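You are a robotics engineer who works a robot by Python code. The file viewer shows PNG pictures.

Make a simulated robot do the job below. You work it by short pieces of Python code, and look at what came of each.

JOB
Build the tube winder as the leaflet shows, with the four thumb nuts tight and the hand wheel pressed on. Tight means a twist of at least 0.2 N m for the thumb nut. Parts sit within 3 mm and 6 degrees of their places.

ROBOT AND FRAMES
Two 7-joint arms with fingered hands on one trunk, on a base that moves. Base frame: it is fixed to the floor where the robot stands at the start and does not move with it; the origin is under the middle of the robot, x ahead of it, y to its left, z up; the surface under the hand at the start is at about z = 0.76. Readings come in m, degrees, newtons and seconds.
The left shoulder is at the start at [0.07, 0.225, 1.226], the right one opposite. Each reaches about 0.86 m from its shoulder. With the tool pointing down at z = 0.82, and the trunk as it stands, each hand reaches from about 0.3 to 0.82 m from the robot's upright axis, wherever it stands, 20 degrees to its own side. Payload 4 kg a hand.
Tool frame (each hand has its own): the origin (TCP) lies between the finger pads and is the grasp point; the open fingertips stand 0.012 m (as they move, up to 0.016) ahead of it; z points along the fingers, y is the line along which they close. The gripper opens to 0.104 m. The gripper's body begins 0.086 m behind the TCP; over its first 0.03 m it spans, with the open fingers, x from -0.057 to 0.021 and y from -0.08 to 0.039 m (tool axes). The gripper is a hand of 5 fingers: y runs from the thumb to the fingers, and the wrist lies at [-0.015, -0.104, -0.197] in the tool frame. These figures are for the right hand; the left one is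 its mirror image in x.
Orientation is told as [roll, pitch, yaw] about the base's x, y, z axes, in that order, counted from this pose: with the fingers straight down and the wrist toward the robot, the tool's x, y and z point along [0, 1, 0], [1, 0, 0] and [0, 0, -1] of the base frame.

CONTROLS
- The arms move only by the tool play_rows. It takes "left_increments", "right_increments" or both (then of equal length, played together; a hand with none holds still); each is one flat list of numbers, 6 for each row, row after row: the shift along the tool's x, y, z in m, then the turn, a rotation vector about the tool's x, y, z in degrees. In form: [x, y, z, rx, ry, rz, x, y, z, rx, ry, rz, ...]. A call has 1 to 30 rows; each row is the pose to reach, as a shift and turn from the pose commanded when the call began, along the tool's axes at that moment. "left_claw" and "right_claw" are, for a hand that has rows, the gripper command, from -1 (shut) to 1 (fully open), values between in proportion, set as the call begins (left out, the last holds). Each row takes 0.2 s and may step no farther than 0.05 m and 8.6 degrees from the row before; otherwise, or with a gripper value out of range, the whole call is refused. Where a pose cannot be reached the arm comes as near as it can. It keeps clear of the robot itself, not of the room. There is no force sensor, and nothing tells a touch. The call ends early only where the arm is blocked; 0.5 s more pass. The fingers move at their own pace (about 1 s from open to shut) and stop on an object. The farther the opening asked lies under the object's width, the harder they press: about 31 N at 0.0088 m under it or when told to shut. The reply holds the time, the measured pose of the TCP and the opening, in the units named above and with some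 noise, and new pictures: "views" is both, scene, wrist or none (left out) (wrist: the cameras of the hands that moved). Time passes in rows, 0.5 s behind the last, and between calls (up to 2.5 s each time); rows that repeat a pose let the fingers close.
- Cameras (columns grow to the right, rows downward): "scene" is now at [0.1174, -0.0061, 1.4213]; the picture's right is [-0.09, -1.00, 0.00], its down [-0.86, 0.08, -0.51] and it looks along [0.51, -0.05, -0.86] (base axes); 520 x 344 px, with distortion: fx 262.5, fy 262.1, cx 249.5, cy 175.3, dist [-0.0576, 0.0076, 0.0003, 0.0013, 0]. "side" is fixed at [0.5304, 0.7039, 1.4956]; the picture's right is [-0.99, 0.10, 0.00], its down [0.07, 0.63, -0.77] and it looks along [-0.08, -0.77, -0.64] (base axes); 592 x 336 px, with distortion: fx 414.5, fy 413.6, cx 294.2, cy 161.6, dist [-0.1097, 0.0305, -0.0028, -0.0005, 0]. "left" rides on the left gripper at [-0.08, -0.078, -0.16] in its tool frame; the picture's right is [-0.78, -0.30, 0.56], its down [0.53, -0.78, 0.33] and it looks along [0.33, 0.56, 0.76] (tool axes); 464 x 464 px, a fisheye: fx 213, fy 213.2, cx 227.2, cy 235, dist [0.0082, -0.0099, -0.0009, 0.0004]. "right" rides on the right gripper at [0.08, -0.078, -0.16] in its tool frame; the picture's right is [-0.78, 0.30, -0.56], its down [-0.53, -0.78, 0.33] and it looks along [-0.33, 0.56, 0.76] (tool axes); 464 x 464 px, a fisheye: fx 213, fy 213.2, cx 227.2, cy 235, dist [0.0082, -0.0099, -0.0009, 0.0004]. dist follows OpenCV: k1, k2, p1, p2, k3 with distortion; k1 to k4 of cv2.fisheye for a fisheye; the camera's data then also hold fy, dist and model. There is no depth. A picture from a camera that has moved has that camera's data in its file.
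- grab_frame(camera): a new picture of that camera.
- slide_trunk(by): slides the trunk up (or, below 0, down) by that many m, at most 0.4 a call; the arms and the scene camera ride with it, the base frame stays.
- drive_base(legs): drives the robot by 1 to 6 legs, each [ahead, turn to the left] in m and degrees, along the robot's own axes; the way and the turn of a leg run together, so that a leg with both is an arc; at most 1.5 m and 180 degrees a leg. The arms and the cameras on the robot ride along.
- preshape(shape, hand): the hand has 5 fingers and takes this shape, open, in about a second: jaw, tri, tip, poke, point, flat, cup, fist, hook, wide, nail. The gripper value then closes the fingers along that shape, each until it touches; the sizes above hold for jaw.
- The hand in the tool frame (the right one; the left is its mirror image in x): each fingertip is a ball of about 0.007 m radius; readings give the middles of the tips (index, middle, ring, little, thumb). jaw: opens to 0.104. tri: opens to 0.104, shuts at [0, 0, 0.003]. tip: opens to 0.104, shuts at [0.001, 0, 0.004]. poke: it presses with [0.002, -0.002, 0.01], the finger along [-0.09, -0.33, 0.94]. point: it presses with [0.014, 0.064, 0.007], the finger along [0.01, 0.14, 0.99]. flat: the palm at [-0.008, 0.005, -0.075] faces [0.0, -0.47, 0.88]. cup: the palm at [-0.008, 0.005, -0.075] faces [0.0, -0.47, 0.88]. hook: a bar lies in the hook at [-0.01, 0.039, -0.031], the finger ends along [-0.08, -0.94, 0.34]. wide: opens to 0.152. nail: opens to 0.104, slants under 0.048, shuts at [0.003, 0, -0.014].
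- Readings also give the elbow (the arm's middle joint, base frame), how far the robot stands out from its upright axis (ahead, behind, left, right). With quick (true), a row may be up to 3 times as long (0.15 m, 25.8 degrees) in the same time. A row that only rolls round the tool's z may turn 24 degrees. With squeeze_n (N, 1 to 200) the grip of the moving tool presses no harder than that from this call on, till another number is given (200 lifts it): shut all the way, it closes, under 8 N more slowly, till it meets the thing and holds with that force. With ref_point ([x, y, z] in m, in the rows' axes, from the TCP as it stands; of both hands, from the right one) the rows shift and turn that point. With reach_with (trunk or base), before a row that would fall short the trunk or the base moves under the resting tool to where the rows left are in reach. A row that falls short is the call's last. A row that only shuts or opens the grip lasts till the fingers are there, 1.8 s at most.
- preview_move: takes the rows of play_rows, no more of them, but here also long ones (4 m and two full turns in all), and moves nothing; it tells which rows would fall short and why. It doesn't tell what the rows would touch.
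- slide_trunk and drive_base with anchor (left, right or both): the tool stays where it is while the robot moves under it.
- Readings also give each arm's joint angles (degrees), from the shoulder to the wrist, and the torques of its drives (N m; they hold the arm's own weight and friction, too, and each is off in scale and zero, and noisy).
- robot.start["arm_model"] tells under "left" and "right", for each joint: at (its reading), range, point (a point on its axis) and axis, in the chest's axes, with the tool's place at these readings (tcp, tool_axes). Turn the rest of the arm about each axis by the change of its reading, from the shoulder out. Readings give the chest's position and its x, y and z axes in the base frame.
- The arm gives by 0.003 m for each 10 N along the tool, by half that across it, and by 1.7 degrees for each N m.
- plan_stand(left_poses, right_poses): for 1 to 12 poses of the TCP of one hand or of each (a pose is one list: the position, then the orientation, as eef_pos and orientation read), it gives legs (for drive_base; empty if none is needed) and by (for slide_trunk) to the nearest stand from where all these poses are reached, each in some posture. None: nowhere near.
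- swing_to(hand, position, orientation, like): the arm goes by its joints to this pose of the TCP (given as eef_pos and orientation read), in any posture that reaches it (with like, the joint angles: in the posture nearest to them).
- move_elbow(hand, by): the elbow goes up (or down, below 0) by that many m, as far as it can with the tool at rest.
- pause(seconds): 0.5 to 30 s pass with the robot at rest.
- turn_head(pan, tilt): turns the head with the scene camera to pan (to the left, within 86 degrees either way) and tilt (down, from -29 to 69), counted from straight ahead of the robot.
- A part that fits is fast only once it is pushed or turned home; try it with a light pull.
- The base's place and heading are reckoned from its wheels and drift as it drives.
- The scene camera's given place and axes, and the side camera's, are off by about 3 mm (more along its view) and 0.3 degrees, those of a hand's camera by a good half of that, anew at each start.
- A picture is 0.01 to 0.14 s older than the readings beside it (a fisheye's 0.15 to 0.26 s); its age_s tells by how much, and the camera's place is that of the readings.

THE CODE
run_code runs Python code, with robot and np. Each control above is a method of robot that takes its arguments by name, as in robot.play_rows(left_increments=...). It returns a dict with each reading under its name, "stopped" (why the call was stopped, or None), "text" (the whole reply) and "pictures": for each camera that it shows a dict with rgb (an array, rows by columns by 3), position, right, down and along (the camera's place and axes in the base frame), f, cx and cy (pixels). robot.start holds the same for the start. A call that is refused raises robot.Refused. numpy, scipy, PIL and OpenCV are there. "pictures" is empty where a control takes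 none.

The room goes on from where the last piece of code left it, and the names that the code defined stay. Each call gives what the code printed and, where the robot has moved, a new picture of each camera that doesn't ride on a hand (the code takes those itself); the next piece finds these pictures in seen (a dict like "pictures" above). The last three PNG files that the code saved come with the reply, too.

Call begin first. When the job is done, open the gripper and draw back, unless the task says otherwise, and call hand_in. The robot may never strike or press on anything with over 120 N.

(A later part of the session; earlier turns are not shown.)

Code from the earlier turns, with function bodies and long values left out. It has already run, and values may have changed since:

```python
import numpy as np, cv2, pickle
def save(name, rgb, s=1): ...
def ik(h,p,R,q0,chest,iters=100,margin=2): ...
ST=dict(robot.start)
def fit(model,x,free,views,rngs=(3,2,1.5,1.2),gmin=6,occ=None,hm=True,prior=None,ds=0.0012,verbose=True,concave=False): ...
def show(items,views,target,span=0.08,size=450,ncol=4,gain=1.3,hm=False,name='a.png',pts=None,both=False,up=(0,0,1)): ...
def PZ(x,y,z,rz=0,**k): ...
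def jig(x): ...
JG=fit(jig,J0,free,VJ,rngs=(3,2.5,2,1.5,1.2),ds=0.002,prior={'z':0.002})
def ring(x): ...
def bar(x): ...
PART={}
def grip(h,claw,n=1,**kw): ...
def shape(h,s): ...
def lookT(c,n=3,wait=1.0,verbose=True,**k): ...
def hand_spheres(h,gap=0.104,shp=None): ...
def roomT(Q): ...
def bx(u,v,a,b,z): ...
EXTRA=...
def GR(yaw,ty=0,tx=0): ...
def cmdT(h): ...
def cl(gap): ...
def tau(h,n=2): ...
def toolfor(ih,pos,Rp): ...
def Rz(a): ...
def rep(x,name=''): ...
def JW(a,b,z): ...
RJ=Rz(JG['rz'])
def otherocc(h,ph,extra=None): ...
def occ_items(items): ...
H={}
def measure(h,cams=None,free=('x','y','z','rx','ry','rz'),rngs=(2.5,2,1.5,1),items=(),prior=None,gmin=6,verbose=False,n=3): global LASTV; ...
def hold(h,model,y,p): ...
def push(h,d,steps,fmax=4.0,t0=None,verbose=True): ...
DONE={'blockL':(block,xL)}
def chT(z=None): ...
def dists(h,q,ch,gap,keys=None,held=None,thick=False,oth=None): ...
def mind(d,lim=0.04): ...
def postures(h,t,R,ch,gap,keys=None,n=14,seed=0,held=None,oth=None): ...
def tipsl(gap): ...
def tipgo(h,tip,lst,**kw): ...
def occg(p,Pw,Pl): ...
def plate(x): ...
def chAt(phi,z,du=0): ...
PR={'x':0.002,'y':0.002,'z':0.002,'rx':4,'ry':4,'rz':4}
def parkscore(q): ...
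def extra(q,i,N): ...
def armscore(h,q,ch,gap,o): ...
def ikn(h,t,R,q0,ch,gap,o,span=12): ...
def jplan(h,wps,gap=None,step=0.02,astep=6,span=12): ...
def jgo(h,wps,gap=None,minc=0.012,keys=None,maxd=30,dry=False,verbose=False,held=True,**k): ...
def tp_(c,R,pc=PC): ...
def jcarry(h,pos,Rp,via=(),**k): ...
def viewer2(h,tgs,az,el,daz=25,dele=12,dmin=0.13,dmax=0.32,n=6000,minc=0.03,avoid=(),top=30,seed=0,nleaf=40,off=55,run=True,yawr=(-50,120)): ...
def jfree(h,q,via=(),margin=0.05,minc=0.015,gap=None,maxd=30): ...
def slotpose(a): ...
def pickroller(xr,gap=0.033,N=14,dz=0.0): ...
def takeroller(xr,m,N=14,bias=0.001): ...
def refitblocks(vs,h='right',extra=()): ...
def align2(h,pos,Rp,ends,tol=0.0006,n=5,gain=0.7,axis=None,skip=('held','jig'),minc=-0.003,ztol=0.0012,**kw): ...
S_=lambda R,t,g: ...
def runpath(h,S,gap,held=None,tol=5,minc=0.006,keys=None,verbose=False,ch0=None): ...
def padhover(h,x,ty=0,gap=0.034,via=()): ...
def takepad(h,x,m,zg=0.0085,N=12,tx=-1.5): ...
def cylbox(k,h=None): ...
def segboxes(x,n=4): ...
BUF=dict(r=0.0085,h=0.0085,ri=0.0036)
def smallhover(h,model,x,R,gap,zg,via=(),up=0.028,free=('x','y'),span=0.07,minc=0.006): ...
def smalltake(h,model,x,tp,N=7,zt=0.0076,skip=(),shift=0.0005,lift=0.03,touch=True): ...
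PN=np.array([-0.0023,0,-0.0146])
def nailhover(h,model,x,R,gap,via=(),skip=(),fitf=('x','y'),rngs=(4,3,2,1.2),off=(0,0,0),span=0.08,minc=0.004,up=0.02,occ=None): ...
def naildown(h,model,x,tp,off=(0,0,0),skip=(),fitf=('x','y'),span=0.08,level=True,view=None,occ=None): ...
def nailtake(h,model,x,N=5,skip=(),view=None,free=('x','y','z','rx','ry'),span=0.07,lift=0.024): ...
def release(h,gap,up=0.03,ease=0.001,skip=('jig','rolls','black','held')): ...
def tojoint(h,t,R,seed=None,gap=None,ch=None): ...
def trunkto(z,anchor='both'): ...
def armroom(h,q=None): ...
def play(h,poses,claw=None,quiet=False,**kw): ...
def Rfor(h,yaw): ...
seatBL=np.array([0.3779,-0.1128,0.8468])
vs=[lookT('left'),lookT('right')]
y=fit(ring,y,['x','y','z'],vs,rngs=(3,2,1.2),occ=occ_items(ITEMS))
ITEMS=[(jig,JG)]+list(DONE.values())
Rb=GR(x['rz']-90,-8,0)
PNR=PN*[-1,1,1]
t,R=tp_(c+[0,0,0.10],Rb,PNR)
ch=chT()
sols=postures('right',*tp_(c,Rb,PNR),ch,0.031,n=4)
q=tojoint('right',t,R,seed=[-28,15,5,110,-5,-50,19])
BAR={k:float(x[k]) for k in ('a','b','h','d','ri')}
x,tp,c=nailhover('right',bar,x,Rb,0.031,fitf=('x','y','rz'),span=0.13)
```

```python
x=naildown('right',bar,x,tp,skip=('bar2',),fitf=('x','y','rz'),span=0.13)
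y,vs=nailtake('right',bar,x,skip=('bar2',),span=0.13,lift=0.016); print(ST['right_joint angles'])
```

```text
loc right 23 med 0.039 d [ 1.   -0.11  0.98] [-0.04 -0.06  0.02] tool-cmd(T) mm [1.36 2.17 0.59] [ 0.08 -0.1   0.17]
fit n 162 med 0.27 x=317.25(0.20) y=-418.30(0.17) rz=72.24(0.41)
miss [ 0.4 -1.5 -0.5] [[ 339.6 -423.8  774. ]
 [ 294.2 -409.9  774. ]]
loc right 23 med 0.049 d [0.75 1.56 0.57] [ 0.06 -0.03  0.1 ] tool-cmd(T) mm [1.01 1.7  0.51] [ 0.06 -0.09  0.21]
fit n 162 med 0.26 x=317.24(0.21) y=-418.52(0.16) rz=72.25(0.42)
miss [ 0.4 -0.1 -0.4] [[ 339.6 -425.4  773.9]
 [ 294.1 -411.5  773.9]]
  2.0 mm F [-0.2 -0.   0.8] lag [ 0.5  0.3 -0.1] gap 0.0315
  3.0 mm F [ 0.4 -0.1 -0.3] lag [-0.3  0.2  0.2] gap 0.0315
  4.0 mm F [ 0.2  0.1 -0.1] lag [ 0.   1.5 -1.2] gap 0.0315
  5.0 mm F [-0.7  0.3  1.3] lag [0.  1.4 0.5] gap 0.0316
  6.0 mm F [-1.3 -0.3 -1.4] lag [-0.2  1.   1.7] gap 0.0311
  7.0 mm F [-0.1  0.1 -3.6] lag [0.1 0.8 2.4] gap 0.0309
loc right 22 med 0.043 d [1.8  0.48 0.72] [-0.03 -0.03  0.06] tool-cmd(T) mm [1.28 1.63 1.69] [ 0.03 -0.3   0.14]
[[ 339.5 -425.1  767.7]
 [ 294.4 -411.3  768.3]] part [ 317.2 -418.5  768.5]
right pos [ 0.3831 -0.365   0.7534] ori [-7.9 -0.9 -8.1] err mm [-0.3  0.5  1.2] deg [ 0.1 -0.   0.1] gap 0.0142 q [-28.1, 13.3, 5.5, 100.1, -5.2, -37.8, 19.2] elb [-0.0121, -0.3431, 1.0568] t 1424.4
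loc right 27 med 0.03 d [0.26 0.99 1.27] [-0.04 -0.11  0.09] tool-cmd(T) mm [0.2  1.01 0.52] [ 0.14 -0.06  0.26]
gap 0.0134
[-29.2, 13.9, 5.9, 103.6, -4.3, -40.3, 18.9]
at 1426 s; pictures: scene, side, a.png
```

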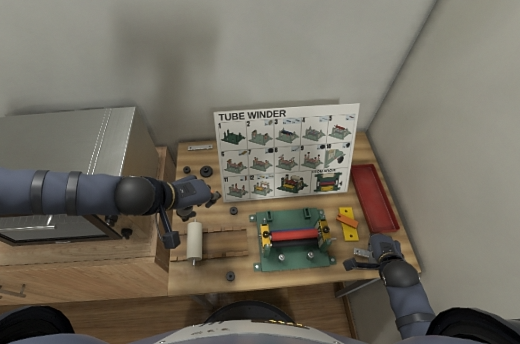

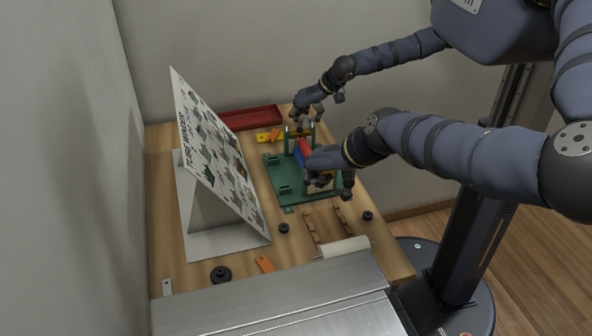

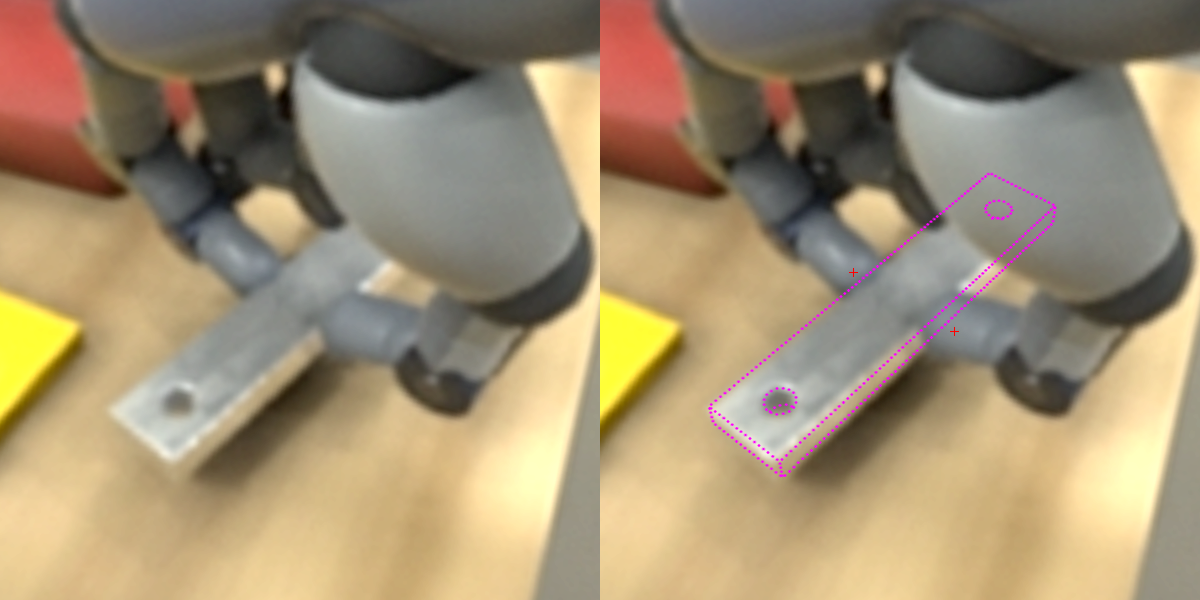

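```python
EXTRA.pop('bar2'); ih=H['right'][2]
seatR=JW(0,-JG['pv'],0.8557); RpR=RJ@Rz(180)
wps=[toolfor(ih,[0.33,-0.41,0.85],Rz(75)),toolfor(ih,[0.37,-0.36,0.91],Rz(115)),toolfor(ih,seatR+[0,0,0.06],RpR),toolfor(ih,seatR+[0,0,0.035],RpR)]
jgo('right',wps,step=0.03,astep=8,minc=0.008)
tg=[seatR+[0.036,0,0.02],seatR+[-0.036,0,0.02],seatR+[0.036,0,0.0],seatR+[-0.036,0,0.0]]
q=viewer2('left',tg,120,25,daz=15,dele=10,avoid=[toolfor(ih,seatR,RpR)])
KBAR=dict(items=ITEMS,rngs=(4,3,2,1.2),prior={'x':0.002,'y':0.002,'z':0.002,'rx':4,'ry':4,'rz':3})
y,vs,chg=measure('right',**KBAR); rep(y); print(chg,ST['right_finger_gap'])
show([(bar,y),(jig,JG)],vs,seatR+[0,0,0.025],0.13,600,2,gain=1.3,both=True)
```

```text
path clearance mm {'table': (14, 0), 'jig': (17, 17), 'tray': (34, 0), 'plate': (22, 0), 'nut4': (37, 0)}
  end q [ -2.  30.  -8. 105.  66. -83. -84.] elbow [ 0.063 -0.43   1.062] ik 0.0002
right at [ 0.382 -0.28   0.884] [-7.9 -1.2 90.3] q [-2.5, 29.6, -8.0, 104.7, 65.8, -83.3, -83.7] chest 1.3506 {'jig': 17}
no viewer 0
 at [ 377.04 -281.75  890.78] rpy [   2.     -0.78 -178.33]
0.002967583681453442 0.0126
at 1433 s; pictures: scene, side, a.png
```

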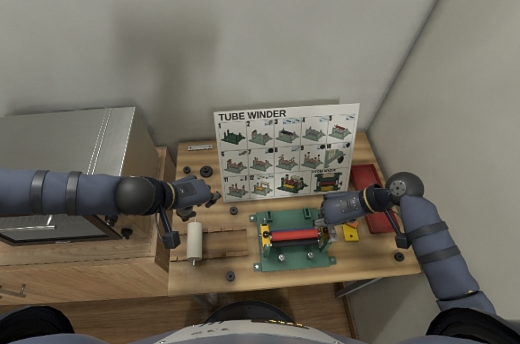

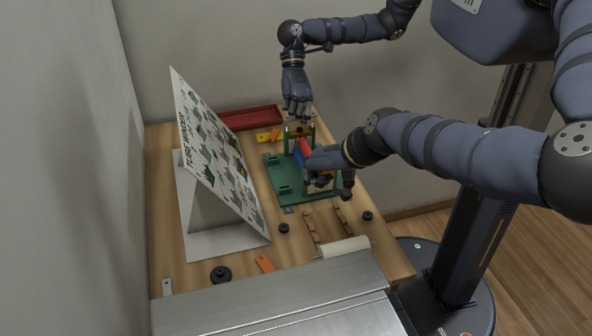

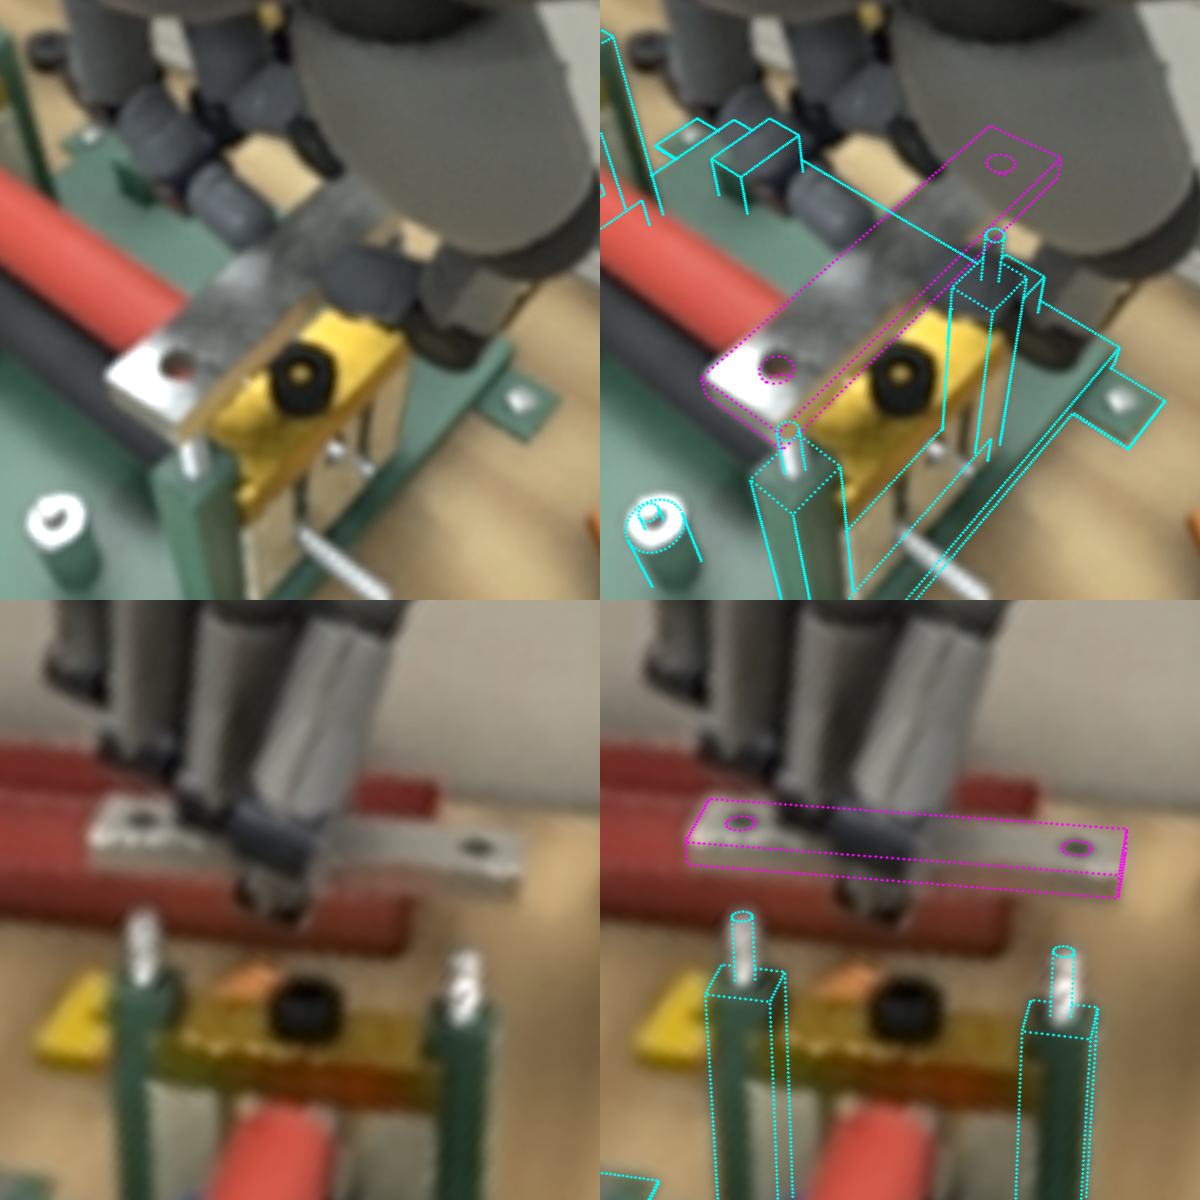

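```python
ih=H['right'][2]
tg=[seatR+[0.036,0,0.018],seatR+[-0.036,0,0.018]]
q=viewer2('left',tg,100,22,daz=18,dele=14,dmax=0.26,avoid=[toolfor(ih,seatR+[0,0,0.018],RpR)],n=9000)
ok,y,vs=align2('right',seatR+[0,0,0.0215],RpR,[[0.036,0,0],[-0.036,0,0]],**KBAR)
print(ok,ST['right_finger_gap'])
show([(bar,y),(jig,JG)],vs,seatR+[0,0,0.02],0.12,600,2,gain=1.3,both=True)
```

```text
viewer d 0.13 az 87 el 25 at [ 0.502 -0.253  0.803] [  7. -14. -79.] [ 48.  -2. -96.  49.  81. -10. -35.]
path clearance mm {'leaf': (25, 15), 'jig': (25, 15)}
left at [ 0.502 -0.253  0.803] [  6.7 -14.4 -78.8] q [46.8, -1.3, -93.8, 50.0, 77.2, -11.6, -33.3] chest 1.3508 {'leaf': 26, 'jig': 27}
  need mm [  0.73   0.73 -13.04] deg [-4.43 -0.68 -0.43] ends [[0.7, 1.0, -13.5], [0.7, 0.4, -12.6]] in-hand 0.6 [37, 43]
  need mm [ 0.16  0.45 -0.46] deg [3.57 0.72 1.25] ends [[0.1, -0.3, 0.0], [0.2, 1.2, -0.9]] in-hand 0.59 [39, 43]
  need mm [ 0.92 -0.15 -0.01] deg [1.71 0.09 0.57] ends [[0.9, -0.5, 0.0], [0.9, 0.2, -0.1]] in-hand 0.13 [37, 43]
  need mm [-0.48  0.03 -0.5 ] deg [1.13 0.08 0.3 ] ends [[-0.5, -0.2, -0.4], [-0.5, 0.2, -0.5]] in-hand 0.43 [37, 43]
True 0.0125
at 1443 s; pictures: scene, side, a.png
```

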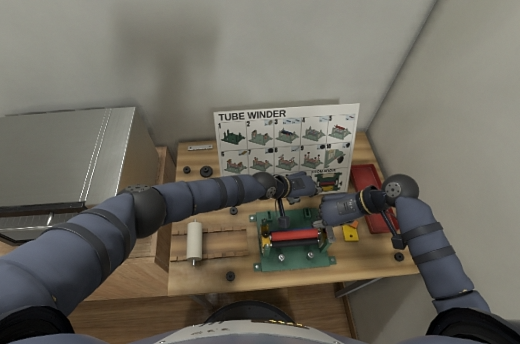

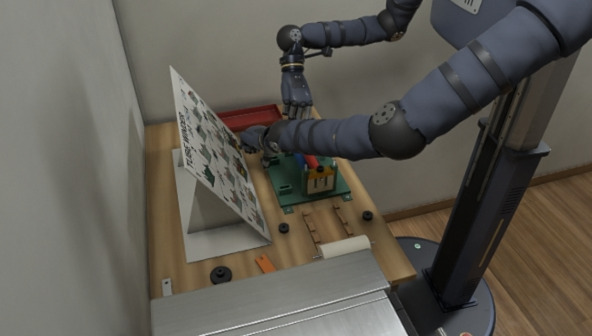

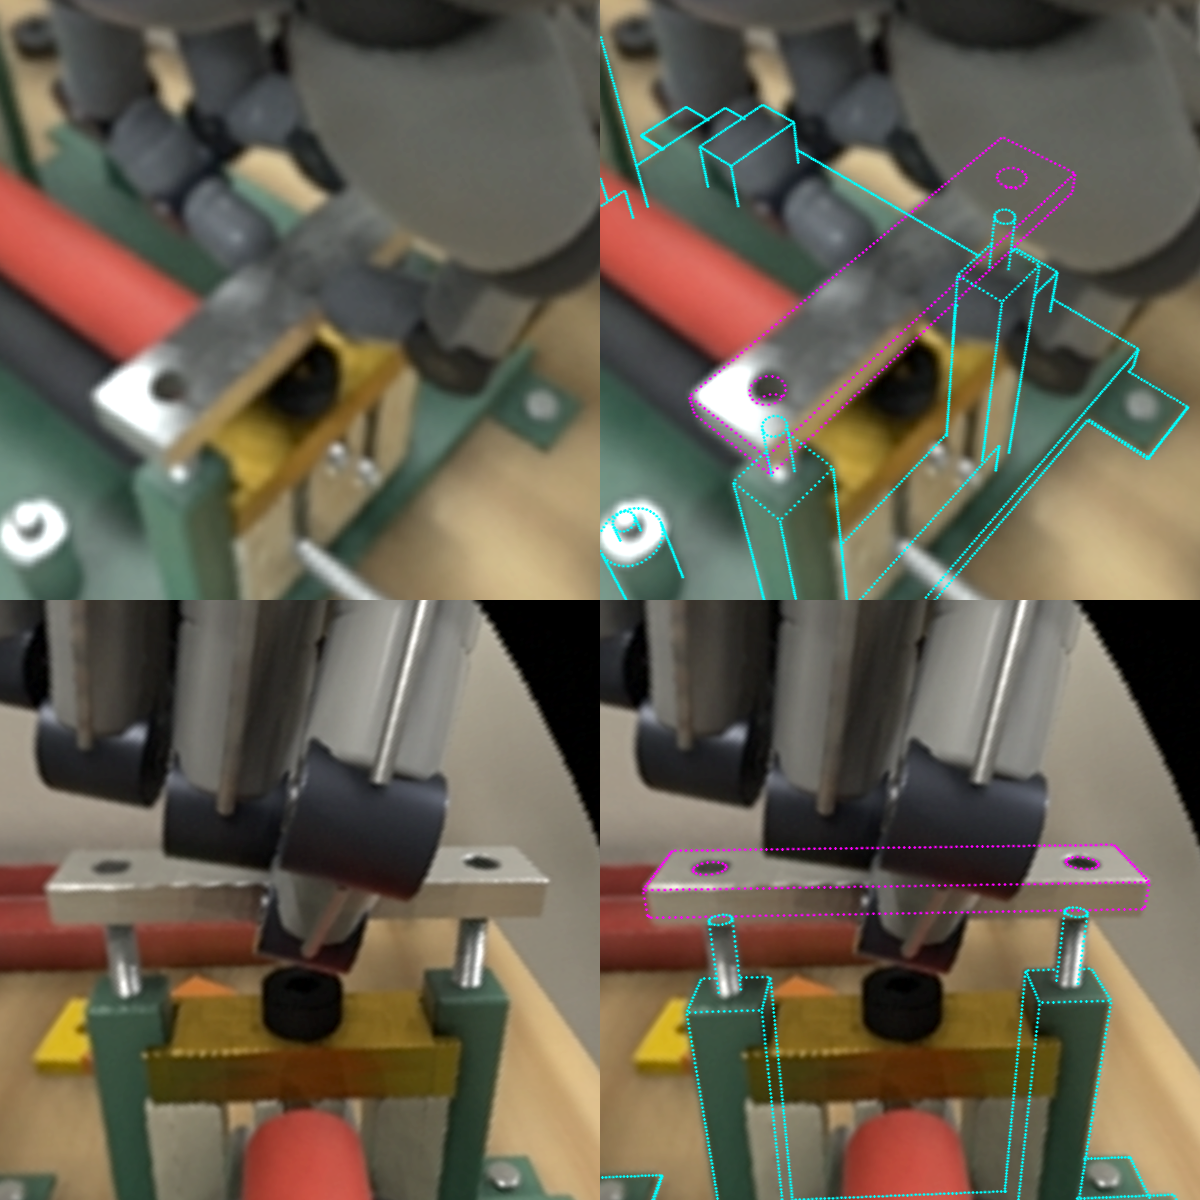

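```python
y2=fit(bar,y,['x','y','z','rx','ry','rz','h','ri','a','b'],vs,rngs=(3,2,1.2),occ=otherocc('right',vs[0],occ_items(ITEMS)),prior={'rx':3,'ry':3,'rz':3}); rep(y2)
show([(bar,y2),(jig,JG)],vs,seatR+[0,0,0.02],0.12,600,2,gain=1.3,both=True)
```

```text
fit n 302 med 0.21 x=378.70(0.11) y=-280.58(0.20) z=876.12(0.17) rx=-2.81(0.72) ry=0.11(0.16) rz=-0.13(0.32) h=7.42(0.15) ri=3.13(0.17) a=45.65(0.13) b=9.06(0.11)
 at [ 378.7  -280.58  876.12] rpy [  2.99   0.13 179.93]
at 1443 s; pictures: a.png
```

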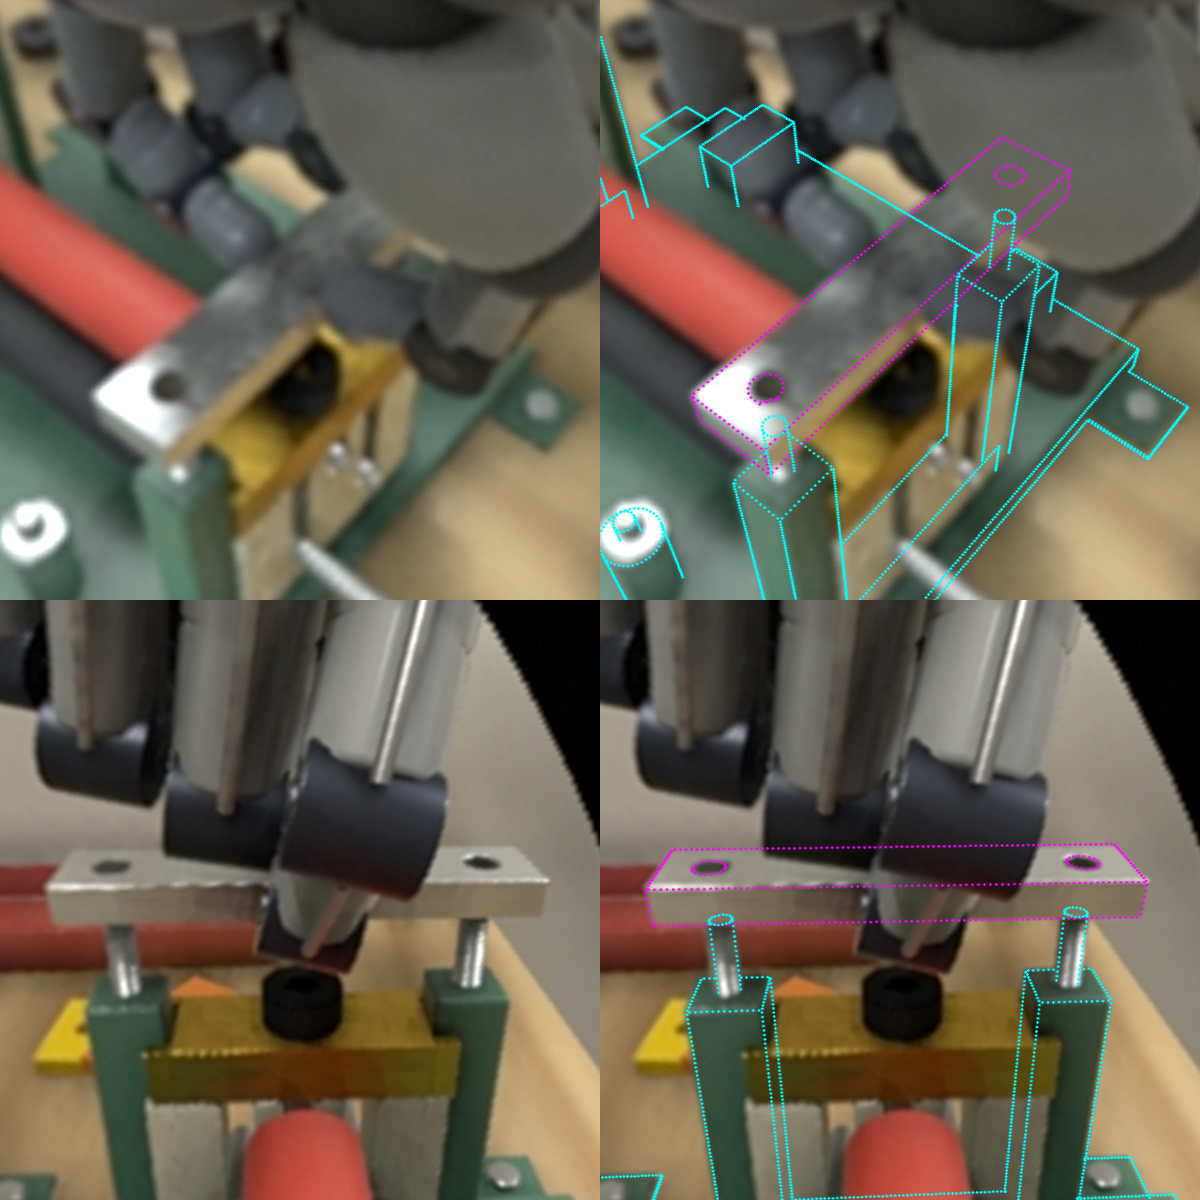

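```python
BAR.update(a=0.0457,b=0.0092,h=0.0070,d=0.036,ri=0.0031); y2.update(BAR); y2['z']+=0.0003; hold('right',bar,y2,vs[0])
seatR=JW(-0.0002,-JG['pv'],0.8557)
ok,y,vs=align2('right',seatR+[0,0,0.0205],RpR,[[0.036,0,0],[-0.036,0,0]],**KBAR)
if ok:
    t0=tau('right',2)
    print(push('right',[0,0,-1],[0.0015,0.0015,0.0015,0.0015,0.0015,0.0015],fmax=2.2,t0=t0))
    y,vs,chg=measure('right',**KBAR); rep(y); print(chg)
show([(bar,y),(jig,JG)],vs,seatR+[0,0,0.015],0.12,600,2,gain=1.3,both=True)
```

```text
need mm [-0.74 -0.2  -0.37] deg [2.96 0.18 0.05] ends [[-0.7, -0.2, -0.3], [-0.7, -0.2, -0.5]] in-hand 0.14 [37, 43]
  need mm [ 0.06 -0.44 -0.05] deg [ 0.4  -0.21  0.17] ends [[0.1, -0.5, -0.2], [0.1, -0.3, 0.1]] in-hand 0.76 [38, 43]
  1.5 mm F [ 0.   0.3 -0.6] lag [ 0.2 -0.2 -0.1] gap 0.0125
  3.0 mm F [-0.9  0.2 -1.3] lag [-0.6 -0.3 -0.4] gap 0.0125
  4.5 mm F [ 0.  -0.  -0.2] lag [-0.3 -1.4 -0.3] gap 0.0125
  6.0 mm F [-0.2 -0.1  0.1] lag [-0.3  0.3  0.3] gap 0.0125
  7.5 mm F [ 0.2  0.2 -0.5] lag [ 0.7 -0.5 -0.1] gap 0.0125
  9.0 mm F [ 0.2  0.3 -0.6] lag [0.5 0.4 0.3] gap 0.0122
(True, 0.009)
 at [ 378.22 -280.45  866.58] rpy [  0.77   1.11 179.76]
0.0004132363718279267
at 1454 s; pictures: scene, side, a.png
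```

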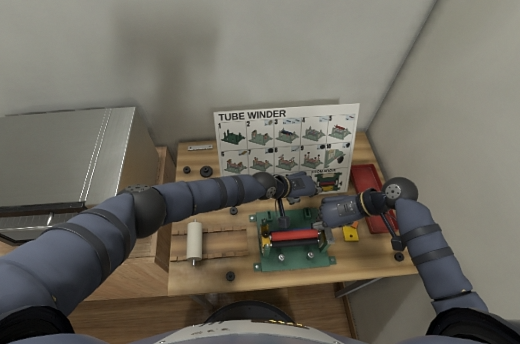

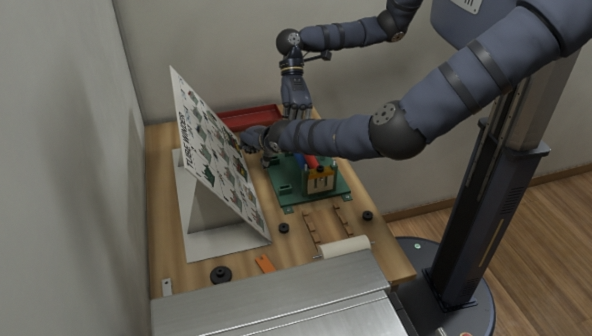

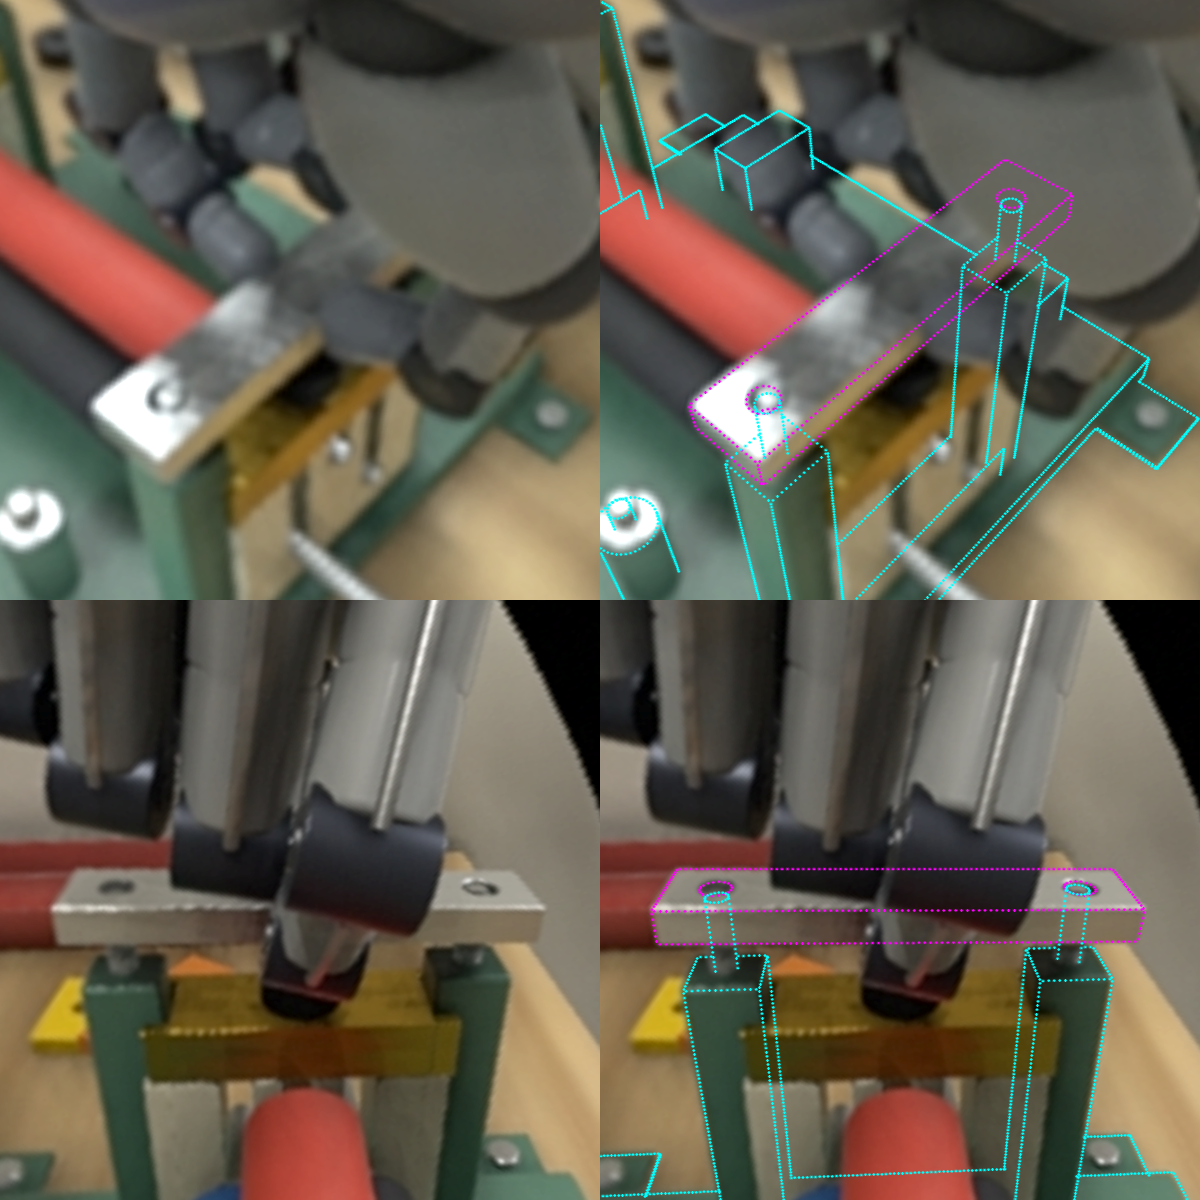

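```python
print(push('right',[0,0,-1],[0.003,0.003,0.002,0.0015,0.001,0.001,0.001,0.001],fmax=2.5,t0=t0))
y,vs,chg=measure('right',**KBAR); rep(y)
if y['z']<0.8575:
    release('right',0.03,0.04)
    vs=[lookT('right'),lookT('left')]
    y=fit(bar,y,['x','y','z','rx','ry','rz'],vs,rngs=(3,2,1.2),occ=occ_items(ITEMS),prior=PR); rep(y)
show([(bar,y),(jig,JG)],vs,seatR+[0,0,0.005],0.12,600,2,gain=1.3,both=True)
```

```text
3.0 mm F [-0.2  0.  -0.2] lag [ 0.3 -0.4  0.4] gap 0.0122
  6.0 mm F [-0.1  0.3 -0.2] lag [0.2 0.4 0. ] gap 0.0122
  8.0 mm F [-0.2 -0.2  0.5] lag [ 0.8 -0.2  0.3] gap 0.0128
  9.5 mm F [-0.3 -0.3  0.2] lag [ 1.8 -0.9 -0.8] gap 0.0128
  10.5 mm F [-0.2 -0.  -0.2] lag [-0.5  0.3  1.1] gap 0.0127
  11.5 mm F [-0.1  0.1 -1.5] lag [1.8 0.2 0.7] gap 0.013
  12.5 mm F [ 0.1  1.1 -2.8] lag [1.9 0.7 1.5] gap 0.0131
(False, 0.0125)
 at [ 378.75 -280.52  856.86] rpy [  1.11  -0.38 179.65]
loc right 36 med 0.035 d [ 0.22  1.27 -0.74] [ 0.04  0.07 -0.03] tool-cmd(T) mm [ 0.39  0.62 -0.55] [-0.08  0.06 -0.02]
loc left 43 med 0.033 d [-0.11  0.35 -0.14] [-0.07 -0.11  0.07] tool-cmd(T) mm [0.77 0.55 0.19] [ 0.22 -0.24  0.1 ]
fit n 479 med 0.18 x=378.23(0.11) y=-280.05(0.09) z=856.81(0.06) rx=0.11(0.34) ry=1.21(0.13) rz=0.45(0.18)
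 at [ 378.23 -280.05  856.81] rpy [   0.76   -0.07 -179.89]
at 1468 s; pictures: scene, side, a.png
```

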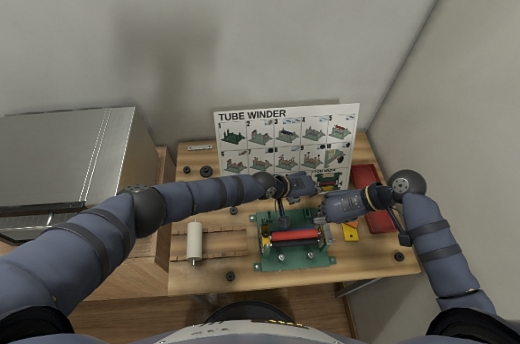

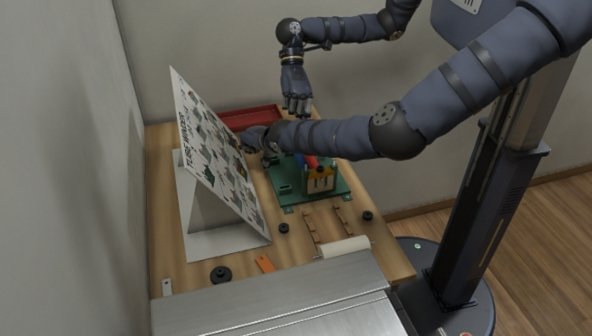

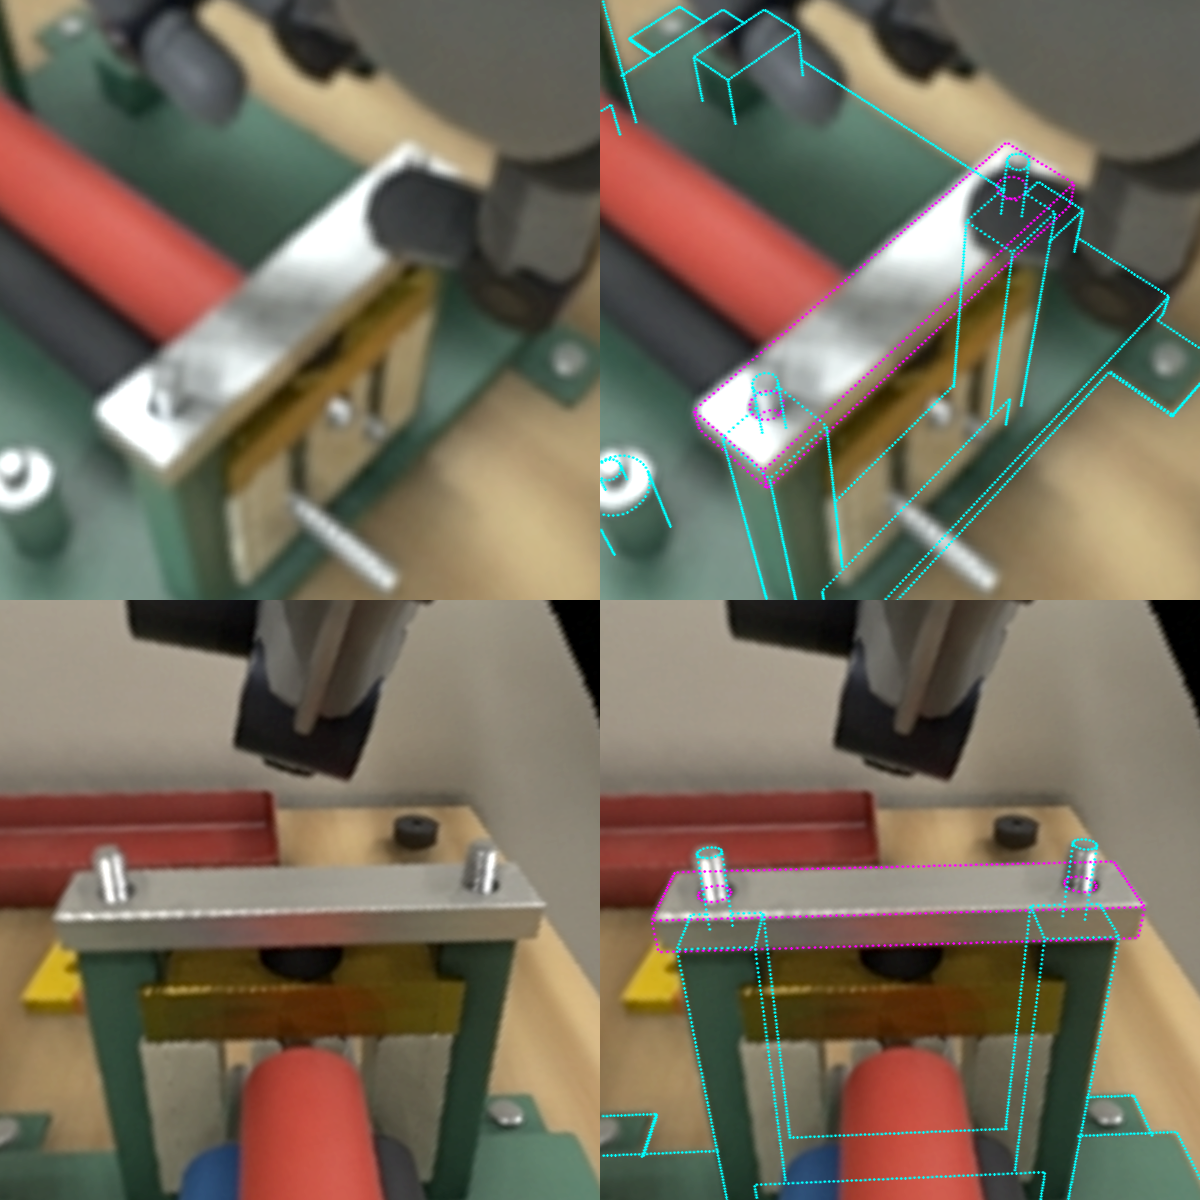

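```python
DONE['barR']=(bar,dict(y)); ITEMS=[(jig,JG)]+list(DONE.values()); EXTRA['jig'].append(bx(0.378,-0.2805,0.046,0.0095,0.864))
qR=tojoint('right',*tp_([0.44,-0.36,0.97],GR(20,0,-20)),seed=[-20,30,7,117,50,-45,-20]); jfree('right',qR)
qL=tojoint('left',*tp_([0.52,0.07,0.93],GR(-50,10,0)),seed=[70,48,-115,105,25,-30,43]); jfree('left',qL)
S=hand_spheres('left',0.031,'nail'); res=[]
for u in np.arange(0.715,0.756,0.005):
  for v in (0.075,0.085,0.095,0.105):
    for rz in range(20,91,10):
      for ty in (8,14):
        t,R=tp_([u,v,0.7685],GR(rz-90,ty,0),PN); d={kk:(vv-S[:,3]).min() for kk,vv in roomT(S[:,:3]@R.T+t).items() if kk not in ('bar1','table')}
        e=np.array([u,v,0.764])+np.outer(np.linspace(-0.037,0.037,5),Rz(rz)[:,0]); rt=roomT(e)
        d['barhit']=min(rt[k].min() for k in('wheel','nut3','back'))-0.012
        k=min(d,key=d.get); res.append((d[k],k,round(u,3),v,rz,ty))
res.sort(reverse=True)
for r in res[:16]: print(round(r[0]*1000),r[1:])
```

```text
right ik 0.0002 [-19.  31.  10. 120.  53. -47. -23.] {}
path clearance mm {'jig': (34, 0)}
right at [ 0.439 -0.36   0.973] [  0. -20.  20.] q [-19.3, 32.0, 9.5, 120.1, 52.6, -46.7, -22.2] chest 1.3499 {}
left ik 0.0 [  74.   48. -112.  110.   28.  -38.   47.] {}
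path clearance mm {'leaf': (25, 0), 'jig': (26, 0)}
left at [0.52  0.07  0.933] [ 10.  -0. -50.] q [70.4, 49.4, -107.5, 110.3, 28.6, -38.5, 43.4] chest 1.3491 {}
20 ('back', np.float64(0.735), 0.075, 50, 8)
19 ('barhit', np.float64(0.735), 0.075, 40, 14)
19 ('nut3', np.float64(0.735), 0.085, 40, 14)
19 ('nut3', np.float64(0.735), 0.105, 40, 14)
19 ('nut3', np.float64(0.735), 0.095, 40, 14)
19 ('back', np.float64(0.74), 0.085, 50, 14)
19 ('nut3', np.float64(0.74), 0.105, 50, 14)
19 ('nut3', np.float64(0.74), 0.095, 50, 14)
18 ('back', np.float64(0.735), 0.105, 40, 8)
18 ('back', np.float64(0.735), 0.095, 40, 8)
18 ('back', np.float64(0.735), 0.085, 40, 8)
18 ('back', np.float64(0.735), 0.075, 40, 8)
16 ('nut3', np.float64(0.73), 0.075, 50, 8)
16 ('nut3', np.float64(0.735), 0.085, 50, 8)
16 ('back', np.float64(0.74), 0.105, 40, 14)
16 ('back', np.float64(0.74), 0.095, 40, 14)
at 1475 s; pictures: scene, side
```

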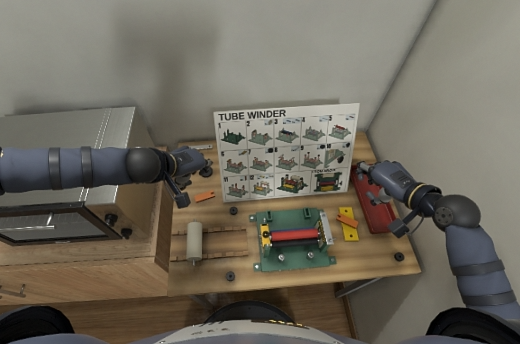

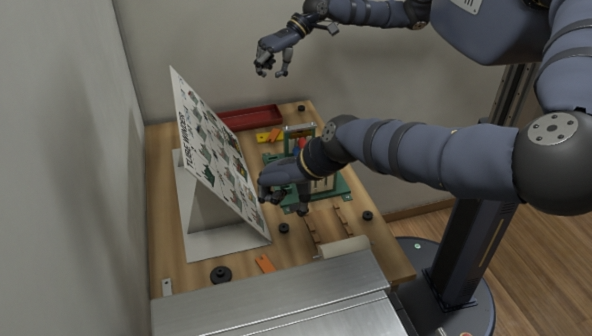

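```python
shape('left','tip'); grip('left',cl(0.004),2); print(np.round(np.array(ST['left_fingertips'])*1000,1))
TI=np.array(ST['left_fingertips'])[0]; S=hand_spheres('left',0.004,'tip'); res=[]
ch=chT(1.24)
for yaw in range(-70,-19,10):
  for ty in (0,10,20,30):
    for tx in (-15,-8,8,15):
        R=GR(yaw,ty,tx); tip=TI if tx>0 else np.array(ST['left_fingertips'])[4]; m={}
        for c in ([0.767,0.052,0.775],[0.71,0.06,0.775]):
            t=np.array(c)-R@tip
            for kk,vv in roomT(S[:,:3]@R.T+t).items():
                if kk not in('bar1','table'): m[kk]=min(m.get(kk,9),(vv-S[:,3]).min())
        k=min(m,key=m.get)
        if m[k]>0.006:
            t=np.array([0.767,0.052,0.775])-R@tip; q,e=ik('left',t,R,[72,18,-115,42,138,-24,-72],ch,margin=6)
            if e<1e-3: res.append((m[k],k,yaw,ty,tx,np.round(q)))
res.sort(key=lambda r:-r[0])
for r in res[:14]: print(round(r[0]*1000),r[1:])
```

```text
left pos [0.5032 0.1556 0.9324] ori [ 10.1  -0.1 -40.6] err mm [ 0.4  0.7 -1.1] deg [ 0.  -0.1 -0.2] gap 0.003 q [70.5, 49.4, -107.5, 110.3, 28.8, -38.5, 43.2] elb [0.2725, 0.4493, 1.2686] t 1479.6
[[ -1.5   8.8   4.3]
 [  9.2  -4.  -46.6]
 [ 24.3  -8.  -55.1]
 [ 35.4  -8.  -61.7]
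 [ -0.6  -9.4   3.2]]
10 ('back', -60, 30, -15, array([ 62.,  21., -98.,  45., 128.,   1., -79.]))
10 ('back', -70, 30, -15, array([  56.,   20.,  -79.,   38.,  137.,  -17., -110.]))
8 ('back', -70, 30, -8, array([ 63.,  19., -96.,  39., 135., -13., -95.]))
7 ('back', -70, 30, 8, array([  76.,   12., -131.,   39.,  128.,  -14.,  -64.]))
6 ('back', -60, 30, -8, array([  73.,   15., -127.,   44.,  136.,    3.,  -63.]))
6 ('back', -60, 30, 8, array([  79.,    8., -141.,   41.,  102.,  -11.,  -20.]))
at 1480 s; pictures: scene, side
```

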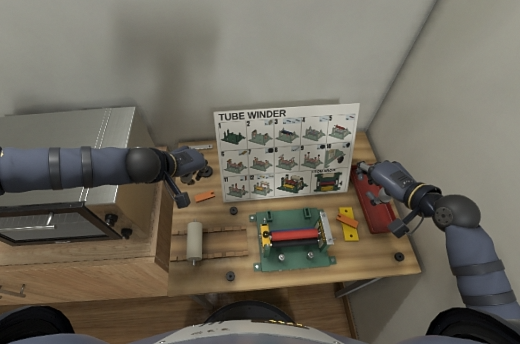

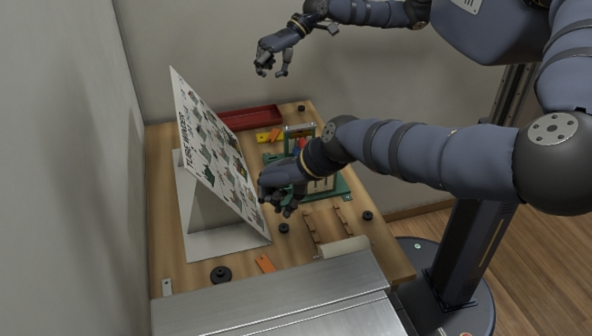

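```python
shape('left','point'); print(ST['left_shape'],ST['left_finger_gap'],np.round(np.array(ST['left_fingertips'])*1000,1))
_hs0=hand_spheres
def hand_spheres(h,gap=0.104,shp=None):
    shp=shp or ST[h+'_shape']
    if shp!='point': return _hs0(h,gap,shp)
    S=_hs0(h,0.0,'tip').copy(); sg=-1 if h=='left' else 1
    a=np.array([sg*0.014,0.033,-0.080]); m=np.array([sg*0.014,0.056,-0.04]); b=np.array([sg*0.014,0.063,0.0])
    S[:5,:3]=np.linspace(a,m,5); S[5:12,:3]=np.linspace(m,b,7)
    return S
TI=np.array(ST['left_fingertips'])[0]; S=hand_spheres('left',0.0); res=[]
for yaw in range(-60,-9,10):
  for ty in (0,10,20):
    for tx in (-25,-15,-5):
        R=GR(yaw,ty,tx); m={}
        for c in ([0.767,0.052,0.775],[0.71,0.06,0.775]):
            t=np.array(c)-R@TI
            for kk,vv in roomT(S[:,:3]@R.T+t).items():
                if kk not in('bar1','table'): m[kk]=min(m.get(kk,9),(vv-S[:,3]).min())
        k=min(m,key=m.get)
        if m[k]>0.004:
            t=np.array([0.767,0.052,0.775])-R@TI; q,e=ik('left',t,R,[72,18,-115,42,138,-24,-72],ch,margin=6)
            if e<1e-3: res.append((m[k],k,yaw,ty,tx,np.round(q),round(min(v[-11:].min() for kk,v in dists('left',q,ch,0.0).items() if kk!='self')*1000)))
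res.sort(key=lambda r:-r[0])
for r in res[:14]: print(round(r[0]*1000),r[1:])
pL=lookT('left'); save('a.png',pL['rgb'],2)
```

```text
point 0.0001 [[-13.6  66.4  -0.5]
 [  8.9  -7.9 -55.1]
 [ 24.6 -10.  -59.8]
 [ 36.1  -9.6 -59.8]
 [-17.7  34.3 -27.8]]
7 ('wheel', -30, 20, -25, array([  72.,   21., -136.,   63.,  157.,   40.,  -53.]), -5)
7 ('nut3', -30, 10, -25, array([  61.,   30., -109.,   60.,  139.,   22.,  -56.]), -43)
5 ('nut3', -30, 0, -5, array([  81.,   21., -140.,   55.,  149.,   -1.,  -30.]), 17)
5 ('nut3', -30, 0, -15, array([  68.,   29., -116.,   56.,  147.,    5.,  -50.]), -34)
loc left 97 med 0.042 d [-0.81  0.68 -0.57] [ 0.    0.05 -0.05] tool-cmd(T) mm [ 0.43  1.08 -0.36] [-0.18 -0.19 -0.09]
at 1482 s; pictures: scene, side, a.png
```

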